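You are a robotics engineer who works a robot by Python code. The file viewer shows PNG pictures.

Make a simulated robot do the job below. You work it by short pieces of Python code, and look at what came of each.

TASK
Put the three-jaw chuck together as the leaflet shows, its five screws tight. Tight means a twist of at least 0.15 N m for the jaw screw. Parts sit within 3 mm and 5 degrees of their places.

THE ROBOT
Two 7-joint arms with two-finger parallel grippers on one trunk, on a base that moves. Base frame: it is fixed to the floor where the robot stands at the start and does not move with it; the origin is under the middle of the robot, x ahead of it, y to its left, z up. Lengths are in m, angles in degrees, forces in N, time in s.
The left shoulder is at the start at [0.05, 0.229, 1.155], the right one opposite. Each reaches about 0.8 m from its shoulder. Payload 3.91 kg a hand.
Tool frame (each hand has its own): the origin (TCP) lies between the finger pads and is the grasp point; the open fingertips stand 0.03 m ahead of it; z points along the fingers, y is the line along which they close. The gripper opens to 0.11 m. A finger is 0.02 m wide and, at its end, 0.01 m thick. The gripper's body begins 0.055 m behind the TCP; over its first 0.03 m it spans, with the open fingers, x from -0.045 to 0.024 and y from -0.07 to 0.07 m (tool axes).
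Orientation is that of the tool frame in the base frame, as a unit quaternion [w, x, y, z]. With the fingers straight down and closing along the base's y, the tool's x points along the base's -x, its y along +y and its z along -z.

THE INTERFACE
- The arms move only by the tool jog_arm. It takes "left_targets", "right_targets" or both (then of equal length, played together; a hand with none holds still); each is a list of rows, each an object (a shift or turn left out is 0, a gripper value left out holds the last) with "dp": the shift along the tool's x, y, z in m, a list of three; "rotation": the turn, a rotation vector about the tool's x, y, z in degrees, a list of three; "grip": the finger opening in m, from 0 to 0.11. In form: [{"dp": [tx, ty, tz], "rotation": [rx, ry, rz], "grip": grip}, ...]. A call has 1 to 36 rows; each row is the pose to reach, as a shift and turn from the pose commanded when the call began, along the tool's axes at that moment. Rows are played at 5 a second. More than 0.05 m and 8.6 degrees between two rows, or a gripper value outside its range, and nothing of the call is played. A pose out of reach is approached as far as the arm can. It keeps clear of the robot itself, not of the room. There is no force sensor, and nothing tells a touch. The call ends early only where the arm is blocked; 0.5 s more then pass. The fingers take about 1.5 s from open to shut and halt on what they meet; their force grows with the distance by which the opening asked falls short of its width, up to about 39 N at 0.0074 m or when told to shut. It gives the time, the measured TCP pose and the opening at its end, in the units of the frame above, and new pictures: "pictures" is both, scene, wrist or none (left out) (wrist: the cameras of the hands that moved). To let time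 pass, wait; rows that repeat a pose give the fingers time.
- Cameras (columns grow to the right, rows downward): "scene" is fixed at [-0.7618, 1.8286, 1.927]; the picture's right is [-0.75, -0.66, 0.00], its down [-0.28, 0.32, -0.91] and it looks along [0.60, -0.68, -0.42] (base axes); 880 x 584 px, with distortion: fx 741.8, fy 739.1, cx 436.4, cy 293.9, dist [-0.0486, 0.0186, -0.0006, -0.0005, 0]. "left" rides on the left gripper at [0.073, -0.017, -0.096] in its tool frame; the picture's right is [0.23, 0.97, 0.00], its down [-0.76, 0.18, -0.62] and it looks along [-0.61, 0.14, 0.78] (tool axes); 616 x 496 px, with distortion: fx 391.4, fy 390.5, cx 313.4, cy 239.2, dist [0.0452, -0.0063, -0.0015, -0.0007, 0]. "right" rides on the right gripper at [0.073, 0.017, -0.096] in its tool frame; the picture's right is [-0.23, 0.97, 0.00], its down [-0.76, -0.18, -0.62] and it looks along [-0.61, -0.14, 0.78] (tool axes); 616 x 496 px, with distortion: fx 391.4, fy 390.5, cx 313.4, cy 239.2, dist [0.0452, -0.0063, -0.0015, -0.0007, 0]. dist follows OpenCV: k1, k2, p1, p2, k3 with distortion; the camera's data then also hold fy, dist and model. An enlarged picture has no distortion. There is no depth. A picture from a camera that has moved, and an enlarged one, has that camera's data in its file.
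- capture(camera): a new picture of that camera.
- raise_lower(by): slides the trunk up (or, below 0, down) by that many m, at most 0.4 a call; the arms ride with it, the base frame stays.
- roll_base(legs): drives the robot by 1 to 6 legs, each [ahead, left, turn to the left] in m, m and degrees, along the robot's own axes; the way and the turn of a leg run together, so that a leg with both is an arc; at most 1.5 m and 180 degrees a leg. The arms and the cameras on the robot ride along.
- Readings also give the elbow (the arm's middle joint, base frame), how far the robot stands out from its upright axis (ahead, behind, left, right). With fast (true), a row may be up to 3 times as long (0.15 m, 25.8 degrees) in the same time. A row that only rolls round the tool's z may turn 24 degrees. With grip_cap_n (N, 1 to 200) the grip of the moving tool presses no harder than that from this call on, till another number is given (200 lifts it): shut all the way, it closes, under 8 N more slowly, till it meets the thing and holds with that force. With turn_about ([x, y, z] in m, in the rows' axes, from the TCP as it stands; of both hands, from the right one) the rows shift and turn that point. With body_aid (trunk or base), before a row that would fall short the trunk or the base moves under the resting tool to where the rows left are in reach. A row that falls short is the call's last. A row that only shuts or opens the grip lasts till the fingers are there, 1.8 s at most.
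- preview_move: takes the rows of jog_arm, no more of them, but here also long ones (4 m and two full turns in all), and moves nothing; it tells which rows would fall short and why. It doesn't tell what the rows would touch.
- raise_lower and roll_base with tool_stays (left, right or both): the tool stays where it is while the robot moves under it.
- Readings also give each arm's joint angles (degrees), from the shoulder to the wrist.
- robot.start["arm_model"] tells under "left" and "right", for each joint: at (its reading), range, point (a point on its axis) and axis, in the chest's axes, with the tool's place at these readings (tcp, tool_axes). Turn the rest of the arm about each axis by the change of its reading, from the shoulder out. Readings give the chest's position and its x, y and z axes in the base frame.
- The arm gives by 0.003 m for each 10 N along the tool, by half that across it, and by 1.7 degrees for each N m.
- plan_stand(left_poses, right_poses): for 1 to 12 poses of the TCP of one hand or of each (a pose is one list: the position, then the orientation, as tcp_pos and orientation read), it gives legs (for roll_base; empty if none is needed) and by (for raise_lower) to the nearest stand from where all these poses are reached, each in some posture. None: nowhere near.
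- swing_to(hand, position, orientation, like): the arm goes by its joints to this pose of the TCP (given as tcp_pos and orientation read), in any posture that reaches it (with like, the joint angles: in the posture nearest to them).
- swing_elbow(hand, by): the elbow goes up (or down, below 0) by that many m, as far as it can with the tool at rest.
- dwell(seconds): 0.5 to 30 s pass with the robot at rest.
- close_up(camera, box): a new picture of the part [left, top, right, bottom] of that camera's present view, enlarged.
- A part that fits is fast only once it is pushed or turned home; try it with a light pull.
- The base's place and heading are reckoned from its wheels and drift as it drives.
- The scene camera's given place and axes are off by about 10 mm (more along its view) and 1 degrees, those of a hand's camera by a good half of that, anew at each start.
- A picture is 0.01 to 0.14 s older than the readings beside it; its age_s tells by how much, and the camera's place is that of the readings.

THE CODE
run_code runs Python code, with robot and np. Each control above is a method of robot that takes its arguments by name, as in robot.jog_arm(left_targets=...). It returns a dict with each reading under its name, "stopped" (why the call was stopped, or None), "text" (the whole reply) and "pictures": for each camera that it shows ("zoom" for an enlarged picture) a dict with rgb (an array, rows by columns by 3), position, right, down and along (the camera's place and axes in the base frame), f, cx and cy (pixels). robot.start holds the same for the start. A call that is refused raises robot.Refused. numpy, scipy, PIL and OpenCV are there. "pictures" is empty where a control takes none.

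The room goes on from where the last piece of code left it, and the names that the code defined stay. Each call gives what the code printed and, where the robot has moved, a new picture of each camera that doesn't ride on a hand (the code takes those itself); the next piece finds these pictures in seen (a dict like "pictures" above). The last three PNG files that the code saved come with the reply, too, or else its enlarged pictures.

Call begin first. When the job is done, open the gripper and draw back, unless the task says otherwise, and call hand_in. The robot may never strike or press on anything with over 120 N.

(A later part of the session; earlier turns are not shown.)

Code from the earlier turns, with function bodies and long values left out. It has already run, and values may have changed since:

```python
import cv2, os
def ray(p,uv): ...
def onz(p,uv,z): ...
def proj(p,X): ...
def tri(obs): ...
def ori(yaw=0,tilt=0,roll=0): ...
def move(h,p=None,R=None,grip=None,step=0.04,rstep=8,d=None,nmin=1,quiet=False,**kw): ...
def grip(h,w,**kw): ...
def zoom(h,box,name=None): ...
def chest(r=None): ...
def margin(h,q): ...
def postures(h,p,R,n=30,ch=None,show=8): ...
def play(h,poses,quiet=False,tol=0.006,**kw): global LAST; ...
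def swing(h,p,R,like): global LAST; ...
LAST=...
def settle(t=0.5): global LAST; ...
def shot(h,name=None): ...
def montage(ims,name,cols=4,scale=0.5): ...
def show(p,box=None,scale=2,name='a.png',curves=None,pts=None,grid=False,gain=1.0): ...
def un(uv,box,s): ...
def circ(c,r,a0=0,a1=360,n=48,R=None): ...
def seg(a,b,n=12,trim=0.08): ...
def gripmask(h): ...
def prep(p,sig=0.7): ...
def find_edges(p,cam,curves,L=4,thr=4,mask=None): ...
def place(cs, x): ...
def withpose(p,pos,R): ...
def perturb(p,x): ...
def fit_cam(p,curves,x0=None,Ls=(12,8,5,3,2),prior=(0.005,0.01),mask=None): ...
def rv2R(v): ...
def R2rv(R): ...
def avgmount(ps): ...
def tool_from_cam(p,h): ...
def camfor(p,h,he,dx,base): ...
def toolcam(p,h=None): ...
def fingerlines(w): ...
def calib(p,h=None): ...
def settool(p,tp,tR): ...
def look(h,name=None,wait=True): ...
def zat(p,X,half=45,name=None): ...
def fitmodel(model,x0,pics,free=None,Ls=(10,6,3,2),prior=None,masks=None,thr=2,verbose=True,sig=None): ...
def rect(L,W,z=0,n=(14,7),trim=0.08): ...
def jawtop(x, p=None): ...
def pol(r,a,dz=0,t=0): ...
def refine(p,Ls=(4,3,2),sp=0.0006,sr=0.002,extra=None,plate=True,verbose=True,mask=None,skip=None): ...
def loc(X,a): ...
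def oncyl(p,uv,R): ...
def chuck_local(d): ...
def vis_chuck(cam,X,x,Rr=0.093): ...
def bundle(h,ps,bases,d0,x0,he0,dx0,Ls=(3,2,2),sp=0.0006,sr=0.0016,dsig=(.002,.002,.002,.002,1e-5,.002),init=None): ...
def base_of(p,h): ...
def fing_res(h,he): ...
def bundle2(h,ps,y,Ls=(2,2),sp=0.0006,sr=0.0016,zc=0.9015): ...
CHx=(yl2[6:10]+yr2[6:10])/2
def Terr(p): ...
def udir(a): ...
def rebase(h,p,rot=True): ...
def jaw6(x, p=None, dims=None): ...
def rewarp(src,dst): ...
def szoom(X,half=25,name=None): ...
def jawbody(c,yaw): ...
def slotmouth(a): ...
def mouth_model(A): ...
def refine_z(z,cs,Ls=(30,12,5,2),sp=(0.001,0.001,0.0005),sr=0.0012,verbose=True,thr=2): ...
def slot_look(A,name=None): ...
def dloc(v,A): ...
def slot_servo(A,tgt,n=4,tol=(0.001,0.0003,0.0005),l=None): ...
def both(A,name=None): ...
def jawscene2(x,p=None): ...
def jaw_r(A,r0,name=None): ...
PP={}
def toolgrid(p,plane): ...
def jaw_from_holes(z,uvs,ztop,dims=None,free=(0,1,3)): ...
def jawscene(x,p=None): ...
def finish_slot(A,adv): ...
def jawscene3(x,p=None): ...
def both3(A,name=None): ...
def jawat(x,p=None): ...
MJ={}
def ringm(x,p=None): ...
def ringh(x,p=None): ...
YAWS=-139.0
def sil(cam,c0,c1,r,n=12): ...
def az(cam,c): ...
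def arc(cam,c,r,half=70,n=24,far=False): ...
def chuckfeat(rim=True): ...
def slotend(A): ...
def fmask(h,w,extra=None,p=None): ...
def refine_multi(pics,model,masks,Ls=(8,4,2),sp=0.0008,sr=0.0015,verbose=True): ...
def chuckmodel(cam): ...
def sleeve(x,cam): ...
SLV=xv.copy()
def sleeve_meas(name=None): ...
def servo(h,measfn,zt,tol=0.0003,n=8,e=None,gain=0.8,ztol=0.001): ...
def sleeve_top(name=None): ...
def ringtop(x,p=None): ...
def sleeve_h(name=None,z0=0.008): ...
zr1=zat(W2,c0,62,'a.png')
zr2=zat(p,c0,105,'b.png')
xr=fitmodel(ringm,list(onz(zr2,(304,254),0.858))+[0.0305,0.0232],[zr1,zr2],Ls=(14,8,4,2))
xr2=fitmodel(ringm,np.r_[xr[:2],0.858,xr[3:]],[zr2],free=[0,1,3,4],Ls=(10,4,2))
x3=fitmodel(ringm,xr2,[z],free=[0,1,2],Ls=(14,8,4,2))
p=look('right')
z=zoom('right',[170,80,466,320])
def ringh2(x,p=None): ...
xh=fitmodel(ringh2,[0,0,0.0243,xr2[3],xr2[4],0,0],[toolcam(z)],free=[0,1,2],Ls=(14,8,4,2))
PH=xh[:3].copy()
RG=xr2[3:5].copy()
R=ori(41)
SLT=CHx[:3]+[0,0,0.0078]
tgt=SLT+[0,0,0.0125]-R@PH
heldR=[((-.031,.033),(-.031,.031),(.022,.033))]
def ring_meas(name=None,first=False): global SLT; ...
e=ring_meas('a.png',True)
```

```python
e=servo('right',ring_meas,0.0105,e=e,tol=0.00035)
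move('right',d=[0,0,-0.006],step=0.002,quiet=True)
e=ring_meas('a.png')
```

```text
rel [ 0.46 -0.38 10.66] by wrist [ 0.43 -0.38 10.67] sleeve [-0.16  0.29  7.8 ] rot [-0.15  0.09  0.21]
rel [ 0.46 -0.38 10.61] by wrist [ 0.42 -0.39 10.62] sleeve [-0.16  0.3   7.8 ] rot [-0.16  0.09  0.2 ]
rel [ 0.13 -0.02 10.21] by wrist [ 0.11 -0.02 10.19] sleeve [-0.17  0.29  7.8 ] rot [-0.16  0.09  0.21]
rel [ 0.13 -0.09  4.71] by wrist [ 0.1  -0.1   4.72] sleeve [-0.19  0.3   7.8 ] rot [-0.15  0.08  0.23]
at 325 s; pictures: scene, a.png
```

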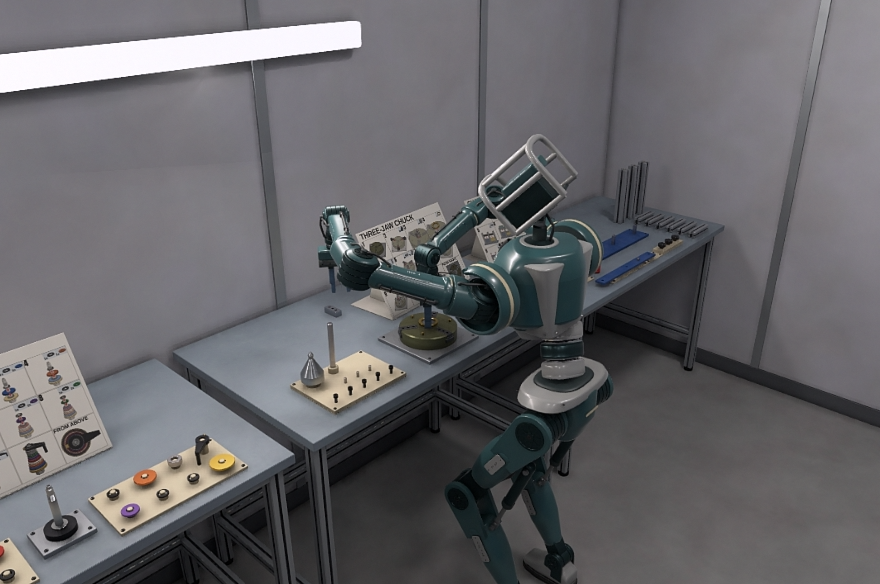

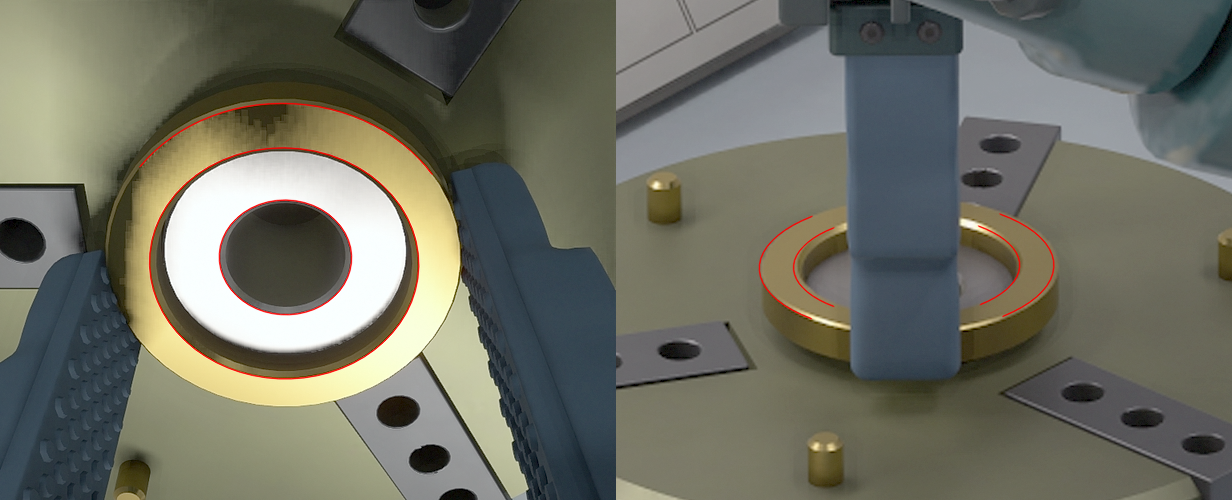

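```python
move('right',d=[0,0,-0.0042],step=0.002,quiet=True)
e=ring_meas()
grip('right',0.068,quiet=True)
move('right',d=[0,0,0.014],step=0.007,quiet=True); grip('right',0.045,quiet=True)
p=look('right'); print(np.round((p['T'][0]-CHx[:3]-[0,0,0.03])*1000,1))
move('right',d=[0,0,-0.012],step=0.003,quiet=True,tol=0.015); p=look('right'); print(np.round((p['T'][0]-CHx[:3]-[0,0,0.03])*1000,1),Terr(p))
move('right',d=[0,0,0.07],quiet=True)
s=szoom(CHx[:3]+[0,0,0.01],14)
x=fitmodel(ringtop,list(CHx[:3]+[0,0,0.008])+list(RG),[s],free=[2],Ls=(8,3,2)); print((x[:3]-CHx[:3])*1000)
show(s,None,1,'a.png',ringtop(x),gain=1.4)
```

```text
rel [ 0.3  -0.2   0.82] by wrist [ 0.27 -0.21  0.84] sleeve [-0.16  0.27  7.8 ] rot [-0.15  0.05  0.22]
[-0.5  0.9 16.5]
[-0.5  0.8  8.7] (array([ 0.06, -0.16,  2.95]), array([-0.03, -0.02,  0.21]))
fit: n 80 median px 0.71 inl 0.65
[0.    0.    7.939]
at 332 s; pictures: scene, a.png
```

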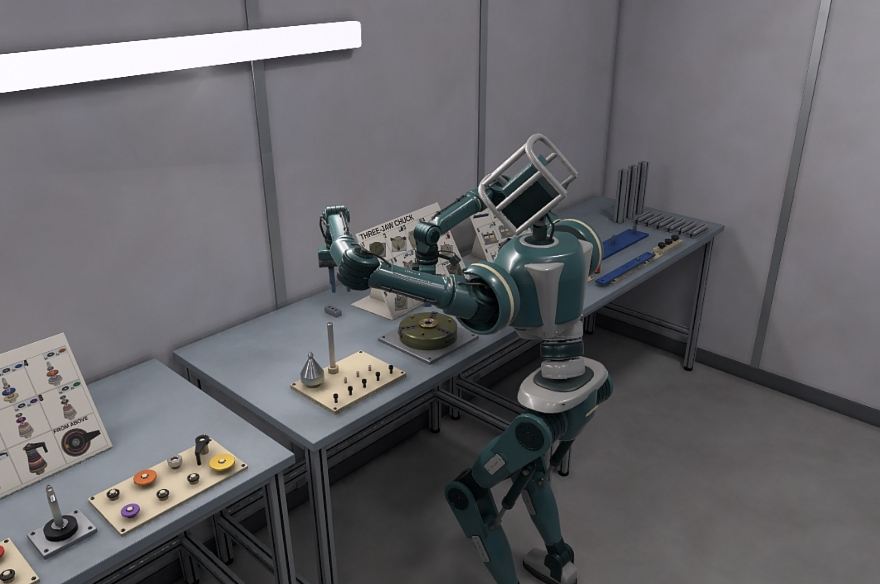

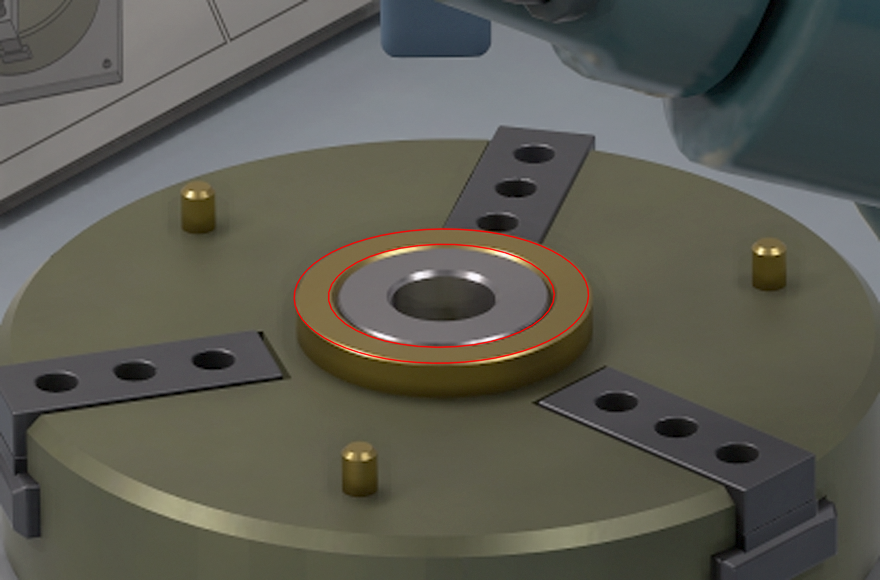

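```python
move('right',[0.58,0.15,1.06],ori(20),quiet=True); move('right',[0.60,0.0,1.08],ori(0),quiet=True)
move('left',[0.60,0.50,1.10],ori(-2),quiet=True)
move('left',[0.53,0.53,1.0],ori(-2),grip=0.06)
R=ori(-2,0); move('left',[0.50,0.57,0.97],R)
q1=look('left','a.png'); 
zs1=zat(q1,[0.505,0.55,0.875],45,'b.png'); zp1=zat(q1,PP['p1']-[0,0,0.008],40,'c.png')
print(LAST['left_elbow'])
```

```text
left t=337 p=[0.5308 0.5304 0.9976] err_mm=[ 0.8  0.4 -2.4] rot_err=[-0.   -0.11 -0.06] grip=0.0603 J=[122.1, 65.5, -118.1, 130.1, 100.7, -83.0, 58.4]
left t=338 p=[0.5019 0.5712 0.9686] err_mm=[ 1.9  1.2 -1.4] rot_err=[-0.   -0.23 -0.06] grip=0.0603 J=[120.4, 77.9, -121.1, 135.0, 93.3, -84.7, 52.8]
[0.3133, 0.8046, 1.1859]
at 339 s; pictures: scene, a.png, b.png, c.png
```

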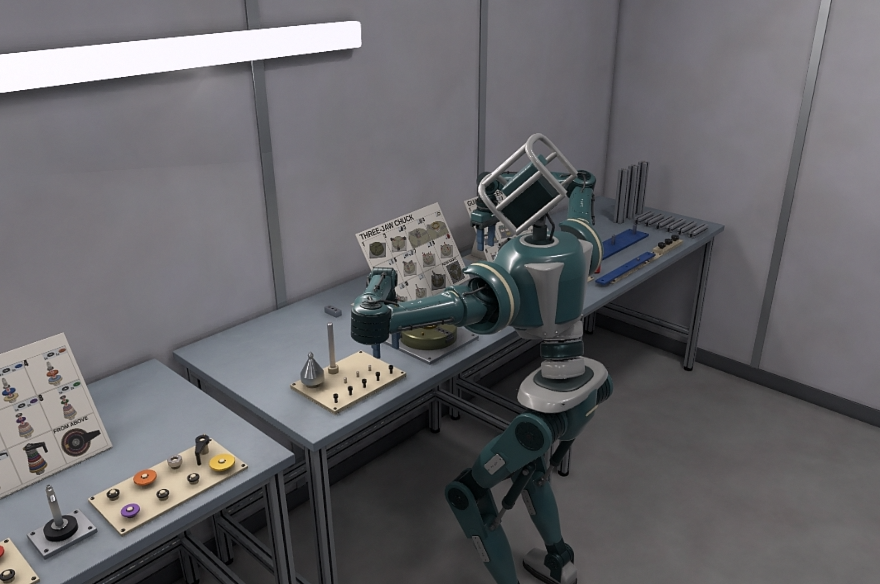

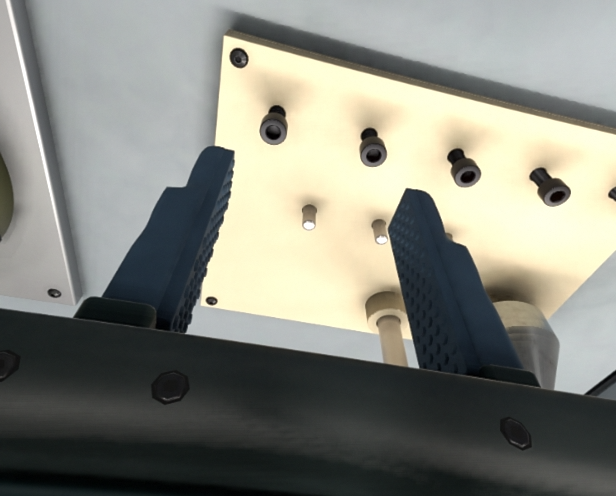

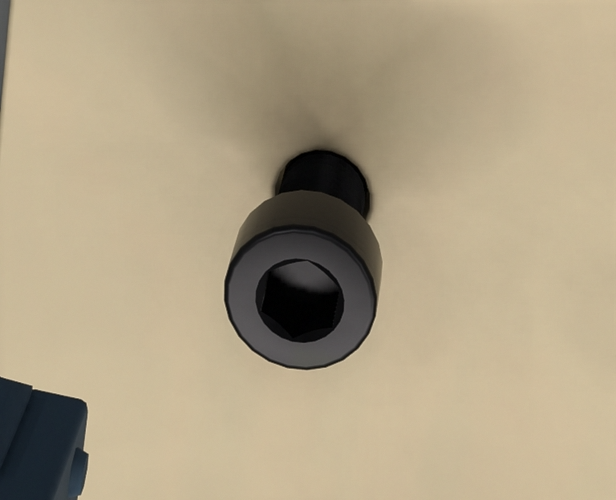

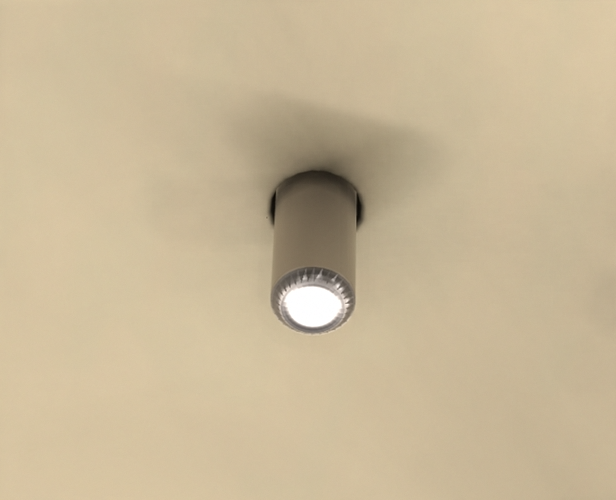

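```python
move('left',[0.560,0.5778,0.935],ori(-2),grip=0.024)
q2=look('left','a.png'); zp2=zat(q2,PP['p1']-[0,0,0.008],42,'b.png')
```

```text
left t=340 p=[0.5637 0.5771 0.9342] err_mm=[ 3.7 -0.7 -0.8] rot_err=[ 0.    0.11 -0.41] grip=0.0241 J=[112.5, 68.9, -121.8, 121.4, 91.3, -76.9, 47.2]
at 340 s; pictures: scene, a.png, b.png
```

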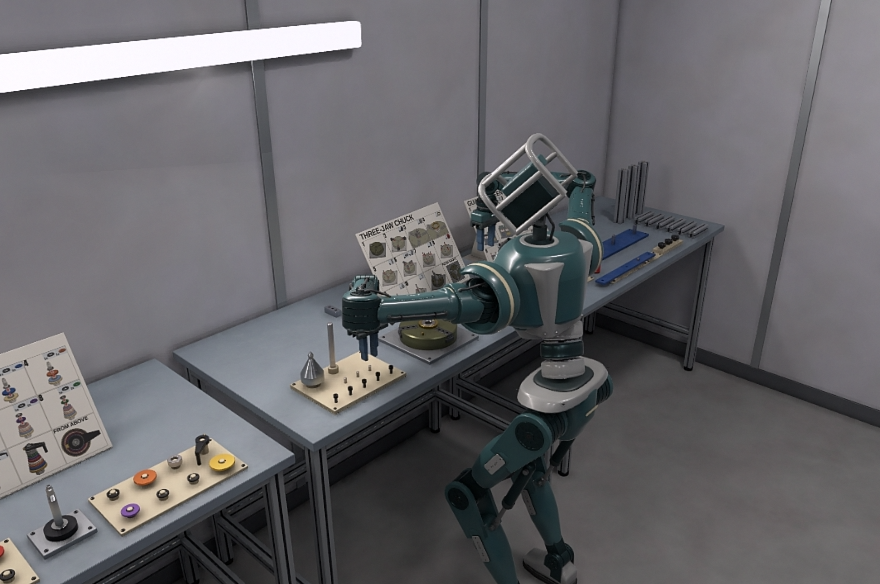

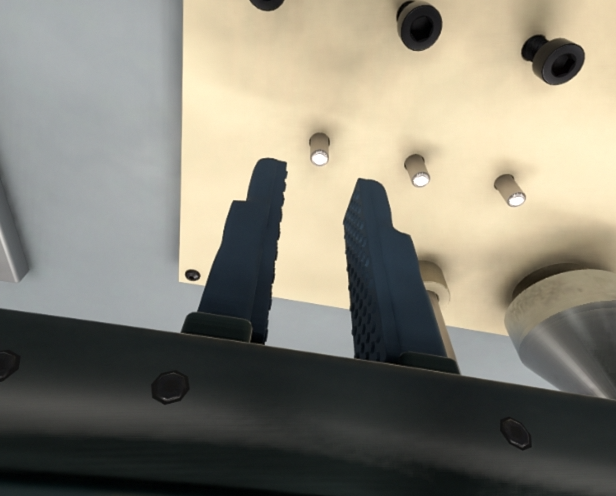

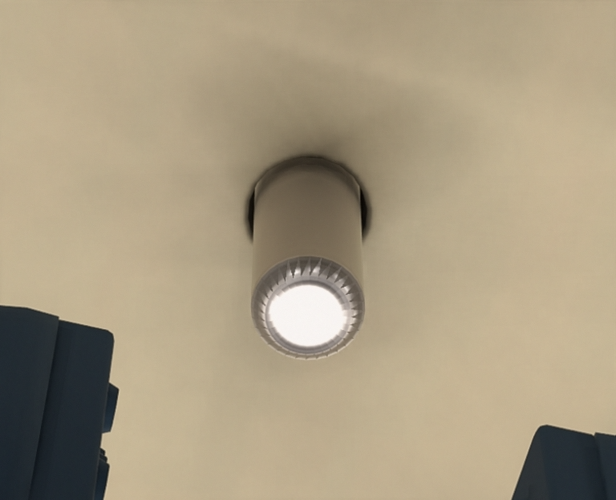

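```python
top,e=tri([(zp1,(313,306)),(zp2,(307,315))]); print('top',top,e)
base,e=tri([(zp1,(317,207)),(zp2,(308,210))]); print('hole',base,e)
print('dia',(364-252)/zp2['f']*((top-zp2['position'])@zp2['along']),'hole dia',(370-247)/zp2['f']*((base-zp2['position'])@zp2['along']))
for nm,(u,v) in dict(p2=((381,239),(421,180)),s2=((373,156),(422,28)),s3=((466,175),(562,66)),ws=((211,300),(192,274))).items(): print(nm,tri([(q1,u),(q2,v)]))
s=szoom(PP['p1'],14); show(s,None,1,'a.png',[circ(top,0.004),circ(base,0.0045)])
```

```text
top [0.5648 0.5787 0.8741] [0.0003, 0.0003]
hole [0.5636 0.5785 0.8591] [0.0004, 0.0004]
dia 0.008136361945947997 hole dia 0.009509237736809317
p2 (array([0.5669, 0.6254, 0.8726]), [0.0003, 0.0003])
s2 (array([0.5072, 0.6004, 0.8856]), [0.0, 0.0])
s3 (array([0.5101, 0.6521, 0.882 ]), [0.0007, 0.0007])
ws (array([0.6596, 0.521 , 0.8609]), [0.0006, 0.0006])
at 340 s; pictures: a.png
```

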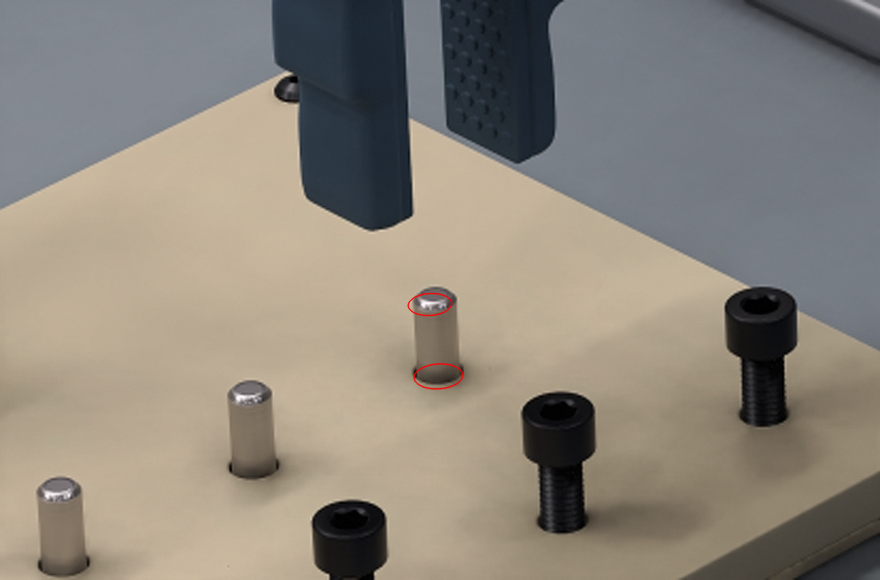

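```python
PINTOP=0.8755
def pinm(x,cam):
    c=np.array(x[:3]); return sil(cam,c-[0,0,0.0135],c-[0,0,0.002],0.004,10)+[circ(c-[0,0,0.0011],0.004,n=30),arc(cam,c-[0,0,0.016],0.0046,80,14)]
def pick_pin(c0,yaw=-2):
    p=look('left'); z=zat(p,np.array(c0)-[0,0,0.008],42)
    x=fitmodel(pinm,list(c0),[z],free=[0,1],Ls=(24,12,6,3)); print('pin',x)
    rebase('left',p)
    move('left',[x[0],x[1],0.910],ori(yaw),step=0.012,quiet=True)
    p=look('left'); z=zat(p,x-[0,0,0.008],48); x=fitmodel(pinm,x,[z],free=[0,1],Ls=(24,12,6,3)); print('pin',x)
    a=show(z,None,1,None,pinm(x,z))
    rebase('left',p)
    move('left',[x[0],x[1],0.897],ori(yaw),step=0.007,quiet=True)
    grip('left',0.0)
    move('left',d=[0,0,0.016],step=0.004,quiet=True); move('left',d=[0,0,0.03],step=0.015)
    p=look('left'); z=zoom('left',[258,120,378,218]); settool(z,*p['T'])
    montage([a,z],'a.png',2,1)
    return p,z
p,zpin=pick_pin([0.5638,0.5785,PINTOP])
s=szoom(p['T'][0]-[0,0,0.03],14,'b.png')
```

```text
fit: n 56 median px 0.82 inl 0.55
pin [0.5636 0.5781 0.8755]
fit: n 55 median px 0.54 inl 0.64
pin [0.5628 0.5782 0.8755]
left t=344 p=[0.5635 0.5779 0.8979] err_mm=[ 0.7 -0.3  0.9] rot_err=[-0.22  0.35 -0.06] grip=0.0067 J=[106.9, 68.2, -122.2, 120.0, 87.6, -72.7, 48.0]
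left t=345 p=[0.5641 0.5789 0.9433] err_mm=[1.3 0.7 0.3] rot_err=[-0.22  0.35 -0.06] grip=0.0067 J=[111.5, 69.9, -118.1, 121.3, 92.7, -79.7, 46.9]
at 346 s; pictures: scene, a.png, b.png
```

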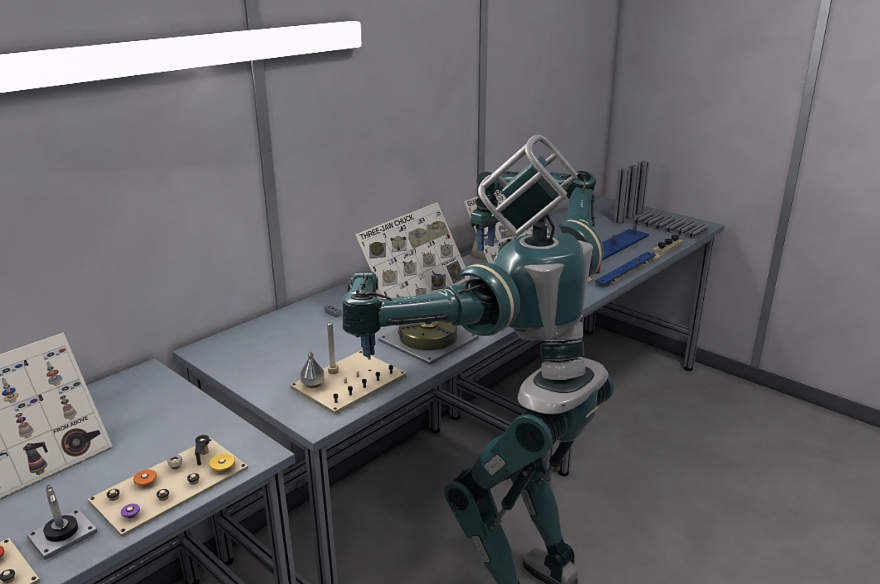

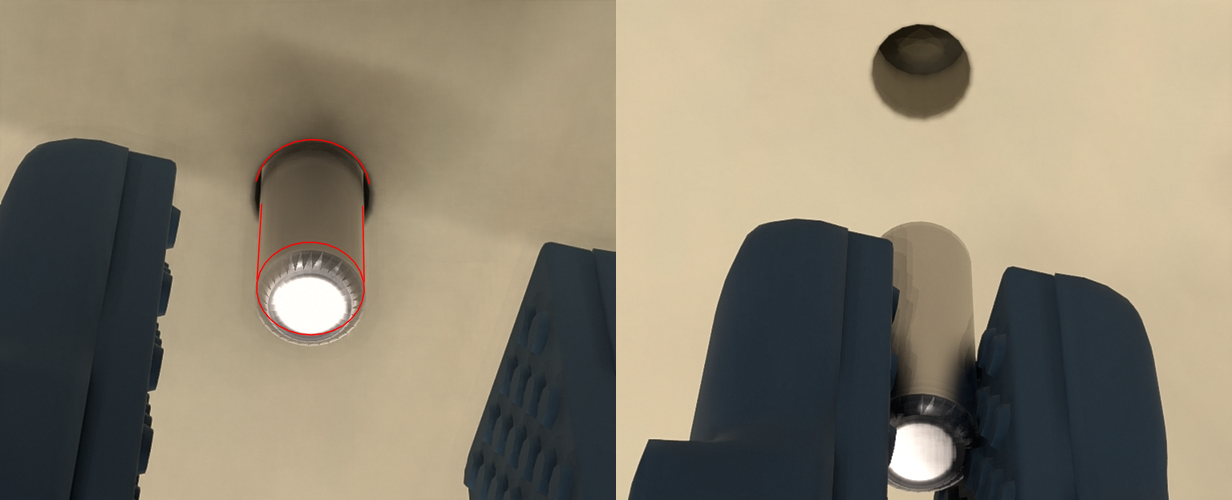

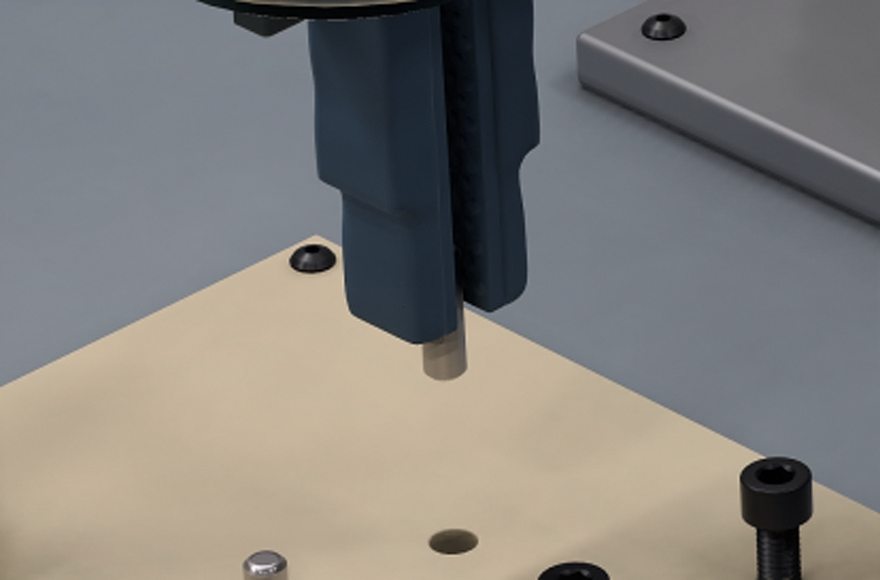

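```python
def jawhole(A,k=0):
    x=MJ[A]; return pol(x[0],A,x[2],x[1])+k*0.016*udir(A+CHx[3]+x[4])
A=60; PH=np.array([0.0003,-0.0002,0.0455]); R=ori(YAWS)
H=jawhole(A); tgt=H+[0,0,0.005]-R@PH
move('left',[0.55,0.50,0.99],ori(-10),quiet=True)
move('left',[0.58,0.42,0.99],ori(-80),quiet=True)
move('left',tgt+[0,0,0.03],R,quiet=True); move('left',tgt,step=0.012)
heldP=[((-.0055,.0055),(-.0055,.0055),(.02,.048))]
def ringmask(p,m,r=0.032,h=0.009):
    P=np.vstack([circ(CHx[:3],r,n=24),circ(CHx[:3]+[0,0,h],r,n=24)]); uv=np.clip(proj(p,P),-3000,3000).astype(np.int32)
    cv2.fillConvexPoly(m,cv2.convexHull(uv),1); return m
p=look('left'); z=zoom('left',[240,70,400,200]); settool(z,*p['T'])
refine_multi([p,z],chuckmodel,[ringmask(q,fmask('left',0.0067,heldP,q)) for q in (p,z)])
s=szoom(H+[0,0,0.008],9)
c0=p['T'][0]+p['T'][1]@PH
montage([show(z,None,1,None,[circ(H,.0045),circ(c0,.004)],gain=1.6),show(s,(150,40,766,540),1,None,[circ(H,.0045),circ(c0,.004)],gain=1.8)],'a.png',2,1)
```

```text
left t=352 p=[0.6063 0.372  0.9527] err_mm=[0.4 1.  0.1] rot_err=[-0.16  0.43  0.47] grip=0.0067 J=[100.2, 31.5, -103.9, 107.7, 96.2, -79.4, -64.5]
refine [ 0.27 -0.18  0.04 -1.91 -0.19  1.39] n [120, 21] med 0.25
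at 353 s; pictures: scene, a.png
```

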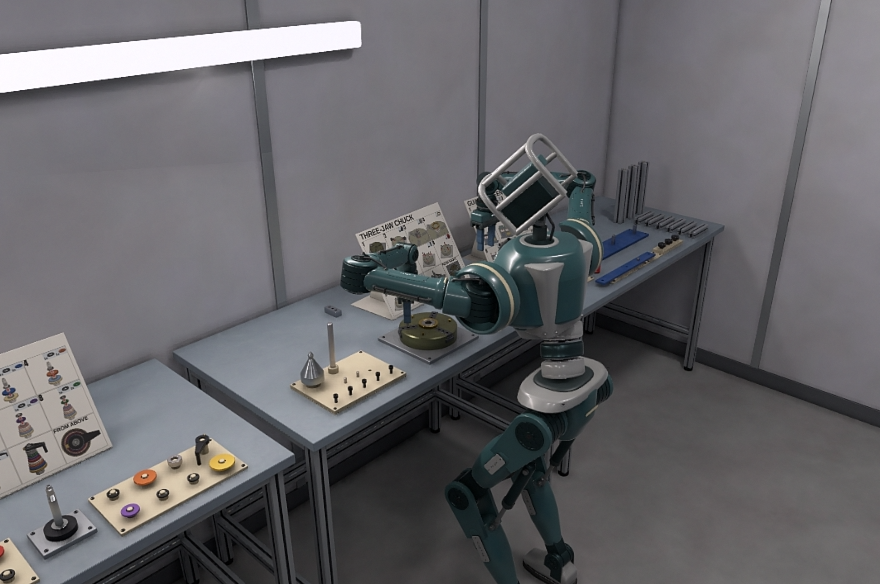

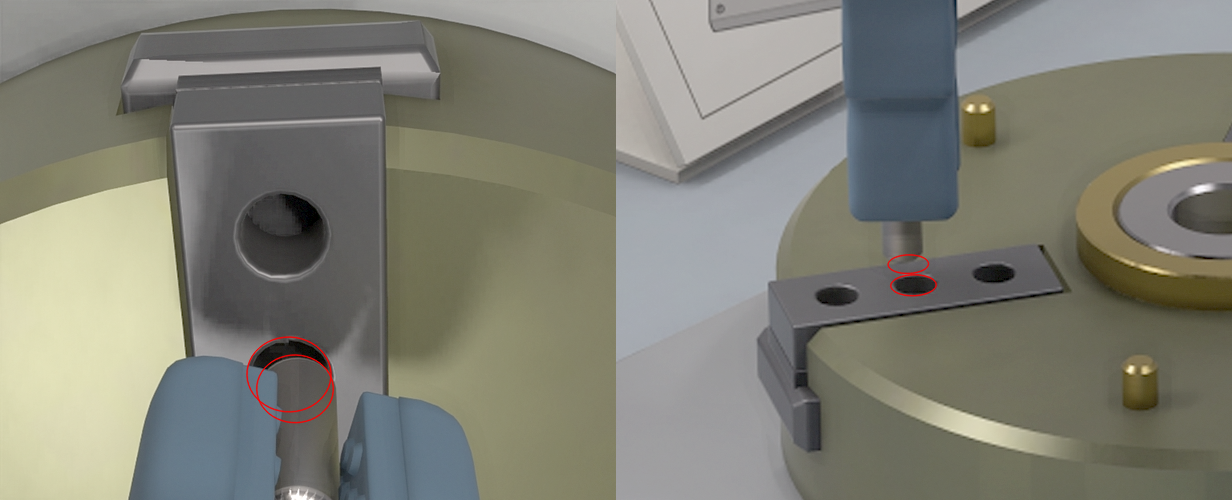

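```python
def wristpair(h,box,held,w=None,verbose=False):
    p=look(h); z=zoom(h,box); settool(z,*p['T']); w=LAST[h+'_grip_width']
    refine_multi([p,z],chuckmodel,[statemask(q,fmask(h,w,held,q)) for q in (p,z)],verbose=verbose)
    return p,z
def statemask(q,m): return ringmask(q,m)
def pegm(x,cam,r=0.004):
    c=np.array(x[:3]); up=np.array([0,0,1.])
    if cam.get('hand')=='scene': return sil(cam,c+0.0005*up,c+0.005*up,r,10)
    return [arc(cam,c,r,75,24)]+sil(cam,c+0.001*up,c+0.012*up,r,12)
def pin_meas(name=None,first=False,holefit=True):
    global PH,H
    p,z=wristpair('left',[240,70,400,200],heldP,verbose=first)
    s=szoom(H+[0,0,0.008],9); fm=fmask('left',LAST['left_grip_width']-0.0005,None,z)
    fm=cv2.erode(fm,np.ones((13,13),np.uint8))
    c0=p['T'][0]+p['T'][1]@PH
    xv=fitmodel(pegm,c0,[s,z],Ls=(12,6,3,2) if first else (5,3,2),masks=[None,fm],prior=[.003,.003,.003 if first else .0003],verbose=first,thr=1.5)
    if first: PH=p['T'][1].T@(xv-p['T'][0]); print('PH',PH*1000)
    hm=lambda x,cam:[circ(x[:3],.00445,n=40)] if cam.get('hand')=='scene' else [arc(cam,x[:3],.00445,60,24)]
    hx=fitmodel(hm,H,[s,z],free=[0,1],Ls=(4,2),masks=[None,fm],verbose=first) if holefit else H
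    print('rel',np.round((xv-hx)*1000,2),'by wrist',np.round((c0-hx)*1000,2),'hole',np.round((hx-H)*1000,2),'rot',Terr(p)[1])
    if name: montage([show(z,(150,250,450,500),2,None,pegm(xv,z)+hm(hx,z),gain=1.6),show(s,(290,160,590,410),2,None,pegm(xv,s)+hm(hx,s),gain=1.8)],name,2,1)
    if first: H=hx
    return xv-hx
PH=np.array([0.0015,-0.0002,0.043])
e=pin_meas('a.png',True)
```

```text
refine [ 0.3  -0.17 -0.01 -1.79 -0.24  1.52] n [119, 22] med 0.26
fit: n 40 median px 0.14 inl 1.0
PH [ 1.2662 -0.1551 43.1748]
fit: n 57 median px 0.63 inl 0.72
rel [2.16 1.   6.95] by wrist [2.3  1.19 7.12] hole [-0.27 -0.12  0.  ] rot [-0.24  0.43  0.42]
at 353 s; pictures: scene, a.png
```

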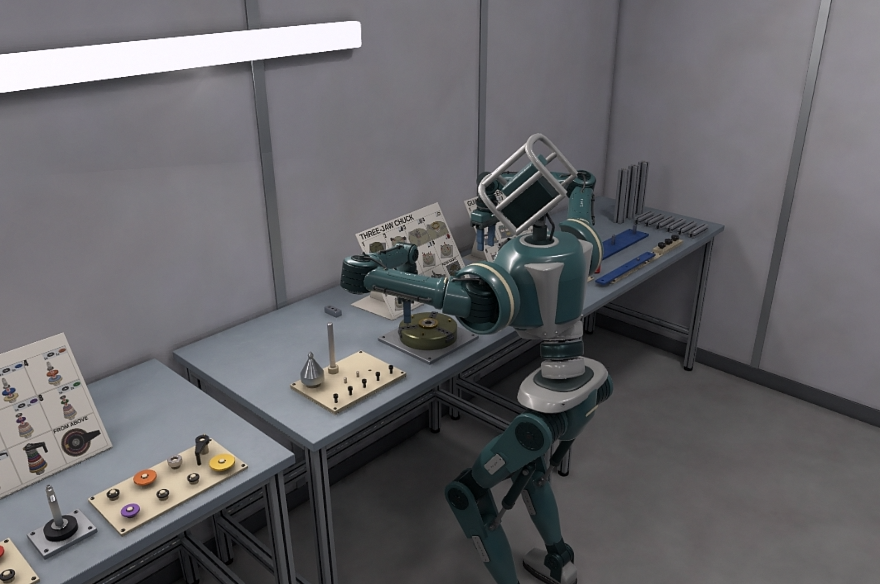

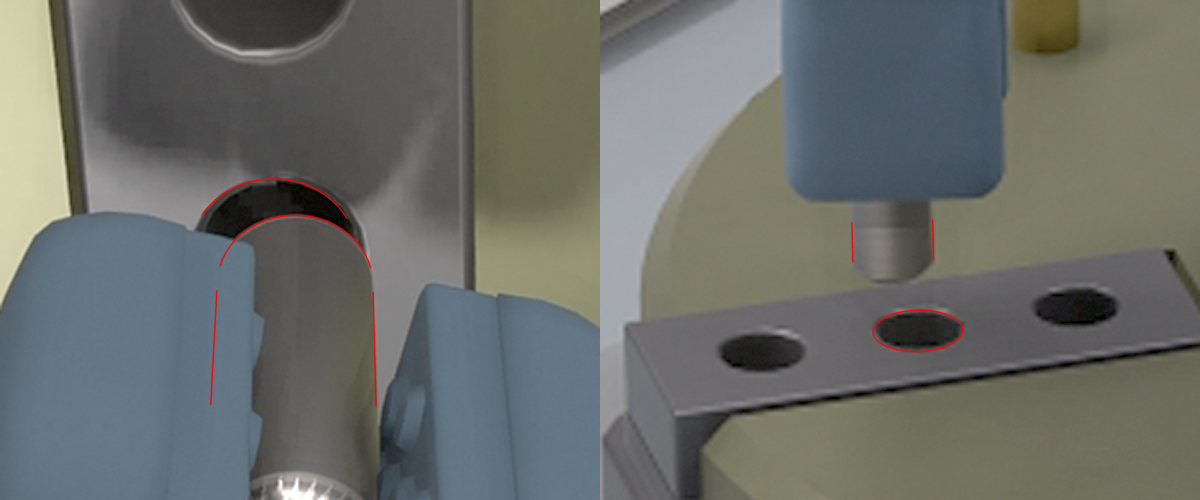

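```python
def tipz(box=[240,70,400,200],held=None):
    p,z=wristpair('left',box,held or heldP); c=p['T'][0]+p['T'][1]@PH
    print('tip',np.round((c-H)*1000,2),'err',*Terr(p)); return c-H,p,z
e=servo('left',lambda:pin_meas(holefit=False),0.0035,e=e,tol=0.00045)
t0,p,z0=tipz()
move('left',d=[0,0,-0.007],step=0.002,quiet=True)
t,p,z=tipz()
if t[2]<-0.002:
    move('left',d=[0,0,-0.010-t[2]],step=0.002,quiet=True); t,p,z=tipz()
s=szoom(H+[0,0,0.008],9)
montage([z,show(s,(150,40,766,540),1,None,gain=1.5)],'a.png',2,1)
```

```text
rel [ 0.66 -0.29  4.05] by wrist [ 0.6  -0.35  3.9 ] hole [0. 0. 0.] rot [-0.26  0.41  0.41]
rel [0.   0.45 3.93] by wrist [-0.04  0.42  3.85] hole [0. 0. 0.] rot [-0.26  0.46  0.41]
tip [-0.03  0.41  3.84] err [ 1.97  0.67 -0.03] [-0.26  0.46  0.41]
tip [-0.24 -0.42 -4.16] err [ 1.76 -0.19 -1.02] [-0.22  0.45  0.41]
tip [ -0.36  -0.37 -10.  ] err [ 1.57 -0.23 -1.03] [-0.11  0.36  0.31]
at 359 s; pictures: scene, a.png
```

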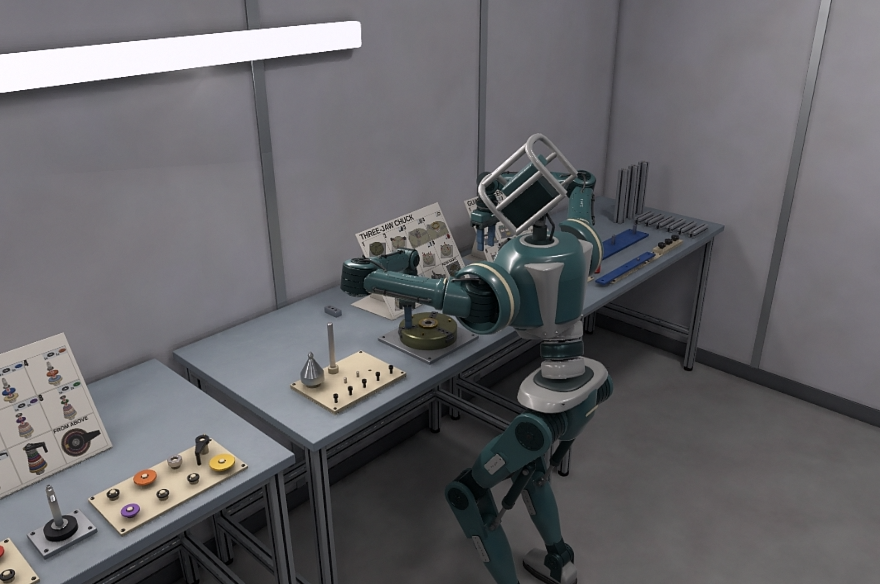

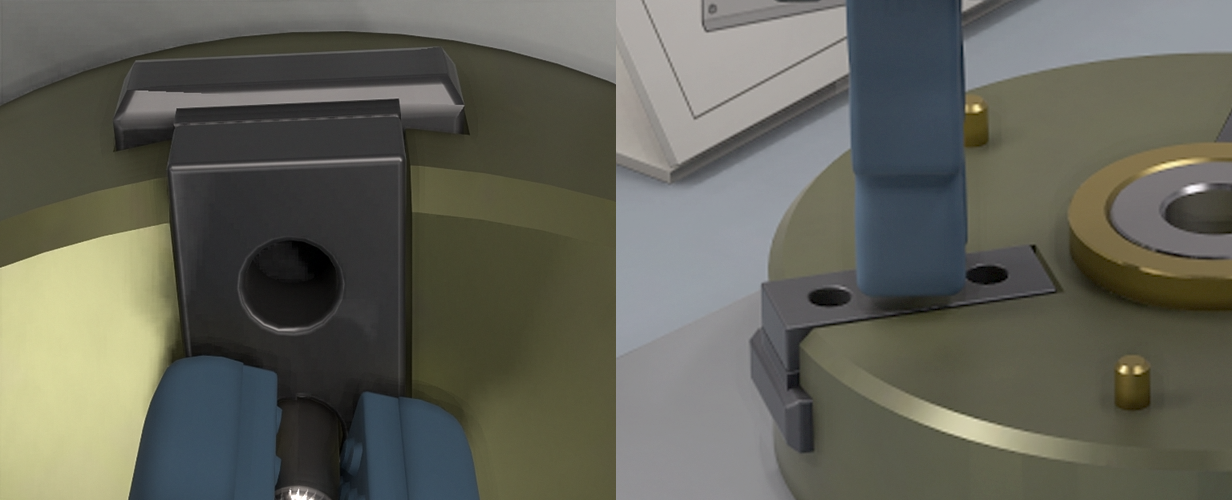

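```python
def pin_h(H,h0=0.012,name=None):
    s=szoom(H+[0,0,0.008],9)
    m=lambda x,cam: sil(cam,[x[0],x[1],H[2]+0.001],[x[0],x[1],x[2]-0.002],0.004,10)+[arc(cam,x[:3]-np.array([0,0,0.0006]),0.0037,70,far=True)]
    x=fitmodel(m,H+[0,0,h0],[s],Ls=(12,6,3,2),prior=[.0005,.0005,.01],verbose=False,thr=1.5)
    im=show(s,(290,130,590,380),2,name,m(x,s),gain=1.6)
    return x[2]-H[2],im
def press(h,X,over=0.006,R=None,w=0.0):
    "press on the point X with the fingertips"
    move(h,np.array(X)+[0,0,0.031+0.004],R,step=0.01,quiet=True)
    move(h,np.array(X)+[0,0,0.031-over],step=0.002,quiet=True,tol=0.02); p=look(h); print('pressed: tip at',np.round((p['T'][0]-X-[0,0,0.031])*1000,1))
    move(h,np.array(X)+[0,0,0.031+0.03],step=0.012,quiet=True)
grip('left',0.018,quiet=True); move('left',d=[0,0,0.035],step=0.012,quiet=True); grip('left',0.0,quiet=True)
h1,a=pin_h(H); print(h1)
p,z=wristpair('left',[240,70,400,200],[]); rebase('left',p)
press('left',H+[0,0,h1],R=ori(YAWS))
h2,b=pin_h(H,h1); print(h2); montage([a,b],'a.png',2,1)
```

```text
0.013065941882538623
pressed: tip at [-0.1  0.6  1.5]
0.01395089421104767
at 365 s; pictures: scene, a.png
```

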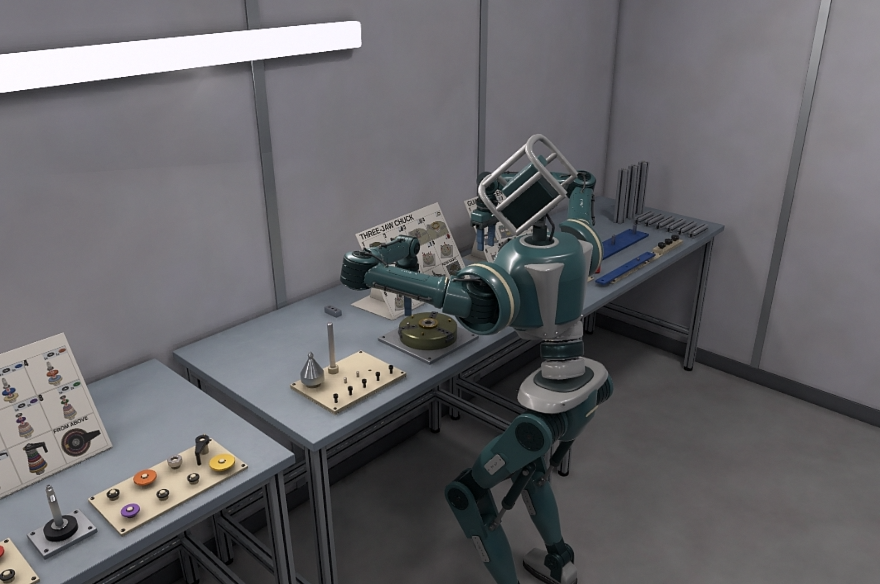

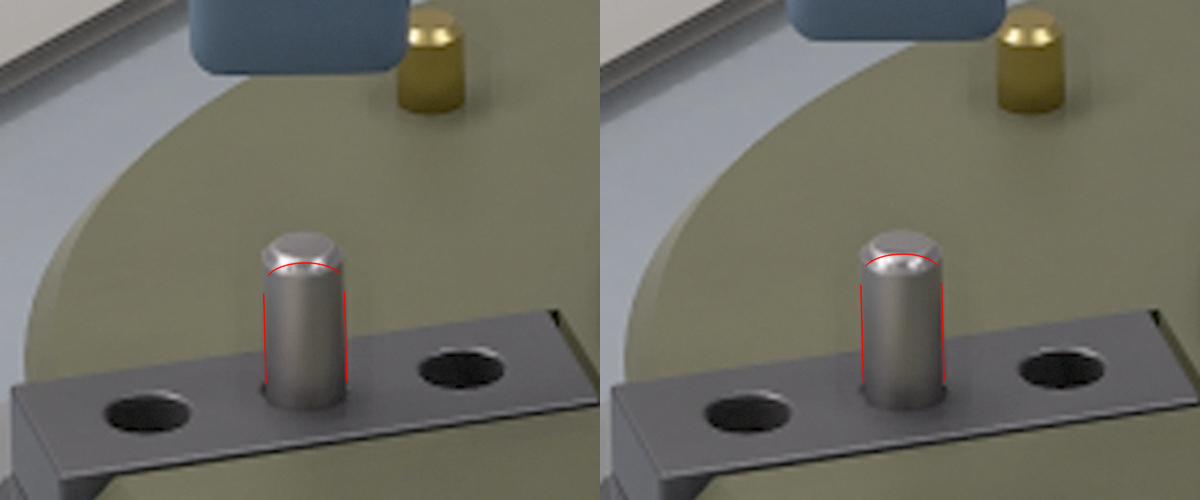

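```python
c=toolcam(zpin); o,v=ray(c,(307,452))
for x in (0.0,0.0012,0.002): print('top in hand',(o+v*(x-o[0])/v[0])*1000)
print('jaw top z',H)
s=szoom(H+[0,0,0.008],9); print(proj(s,H),[proj(s,H+[0,0,k]) for k in (0.012,0.014,0.016)])
print(LAST['text'])
p=look('left'); z=zat(p,H+[0,0,0.005],42)
show(z,None,1,'a.png',[circ(H,.0045),circ(H+[0,0,0.012],.003),circ(H+[0,0,0.016],.003)],gain=1.5)
show(z0,None,1,'b.png',gain=1.5)
```

```text
top in hand [ 0.      0.4532 19.8406]
top in hand [ 1.2     0.1638 18.0363]
top in hand [ 2.     -0.0291 16.8334]
jaw top z [0.6057 0.3713 0.9021]
[440.683  324.9468] [array([439.35  , 271.1422]), array([439.1273, 262.1513]), array([438.9044, 253.1537])]
time: 365.4
left_tcp_pos: [0.6041, 0.373, 0.9766]
left_orientation: [-0.002, 0.937, 0.349, 0.001]
left_grip_width: 0.0003
left_joint angles: [103.3, 31.9, -102.8, 108.8, 98.9, -81.3, -64.6]
left_elbow: [0.506, 0.6553, 1.2107]
right_tcp_pos: [0.599, -0.0012, 1.0802]
right_orientation: [0.002, 0.0, 1.0, 0.0]
right_grip_width: 0.0445
right_joint angles: [128.7, 59.4, -114.8, 110.9, 110.6, -92.0, 47.8]
right_elbow: [0.3808, -0.2128, 1.2535]
left joints allow a turn about the tool's z of: [100.0, -240.0]
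trunk travel left (down, up): [-0.371, 0.132]
robot x, y, heading: [0.191, 0.2724, 0.4]
stands out: [0.481, 0.295, 0.439, 0.556]
chest position: [0.1903, 0.2749, 1.1515]
chest axes: [[1.0, 0.0061, 0.0], [-0.0061, 1.0, 0.0], [0.0, 0.0, 1.0]]
at 366 s; pictures: scene, a.png, b.png
```

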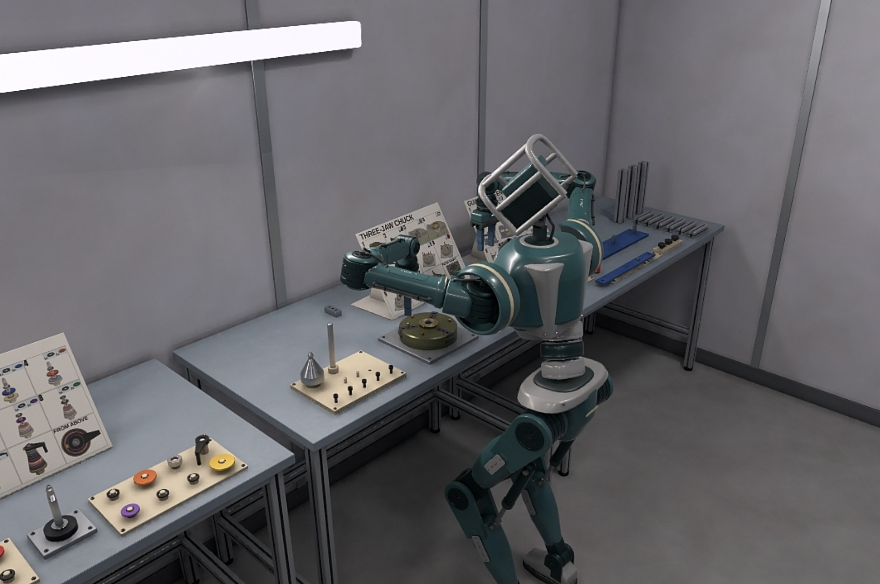

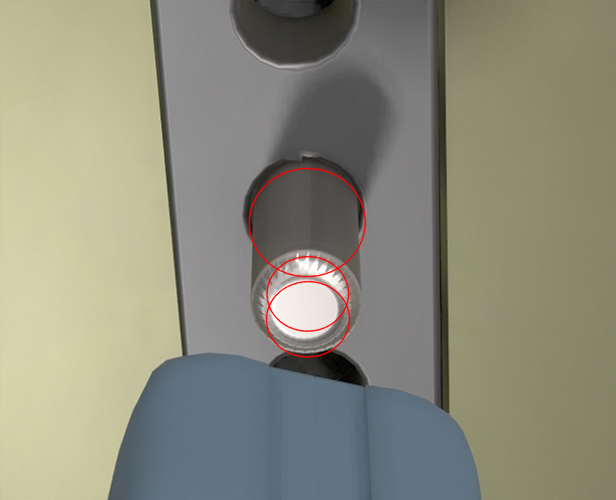

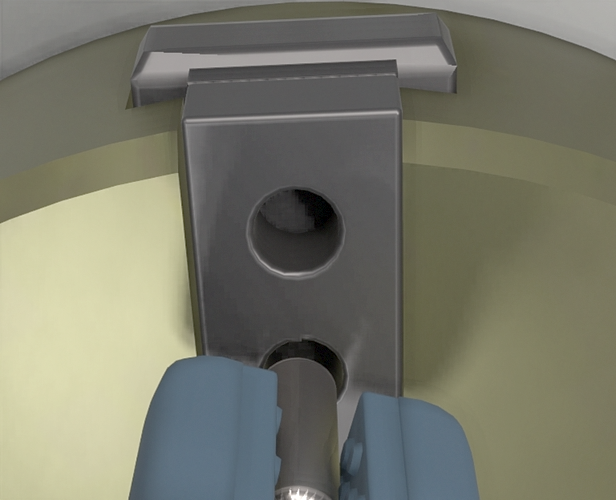

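```python
def pinm(x,cam):
    c=np.array(x[:3]); return sil(cam,c-[0,0,0.015],c-[0,0,0.002],0.004,10)+[circ(c-[0,0,0.0011],0.004,n=30)]
PINTOP=0.8775
def pick_pin(c0,yaw=-2):
    move('left',[c0[0]-0.002,c0[1],0.94],ori(yaw),grip=0.024,step=0.02,quiet=True); settle(0.7)
    p=look('left'); z=zat(p,np.array(c0)-[0,0,0.008],42)
    x=fitmodel(pinm,list(c0),[z],free=[0,1],Ls=(30,20,12,6,3)); print('pin',x); a=show(z,None,1,None,pinm(x,z))
    rebase('left',p)
    move('left',[x[0],x[1],0.912],ori(yaw),step=0.012,quiet=True)
    p=look('left'); z=zat(p,x-[0,0,0.008],48); x2=fitmodel(pinm,x,[z],free=[0,1],Ls=(24,12,6,3)); print('pin',x2)
    b=show(z,None,1,None,pinm(x2,z)); montage([a,b],'a.png',2,1)
    assert np.linalg.norm(x2-x)<0.0025
    rebase('left',p)
    move('left',[x2[0],x2[1],0.8985],ori(yaw),step=0.007,quiet=True)
    grip('left',0.0)
    move('left',d=[0,0,0.016],step=0.004,quiet=True); move('left',d=[0,0,0.03],step=0.015,quiet=True)
    p=look('left'); z=zoom('left',[258,120,378,218]); settool(z,*p['T'])
    montage([a,b,z],'a.png',3,0.8)
    return p,z
move('left',d=[0,0,0.02],quiet=True)
move('left',[0.56,0.46,1.0],ori(-60),quiet=True); move('left',[0.545,0.55,0.98],ori(-2),quiet=True)
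move('left',[0.55,0.624,0.96],quiet=True)
p,zpin=pick_pin([0.5655,0.6237,PINTOP])
```

```text
fit: n 50 median px 0.4 inl 0.8
pin [0.5646 0.6236 0.8775]
fit: n 50 median px 0.47 inl 0.84
pin [0.5655 0.6227 0.8775]
left t=377 p=[0.5655 0.6231 0.8984] err_mm=[-0.   0.4 -0.1] rot_err=[ 0.    0.11 -0.29] grip=0.0062 J=[102.7, 74.9, -117.6, 117.0, 85.9, -75.0, 39.2]
at 379 s; pictures: scene, a.png
```

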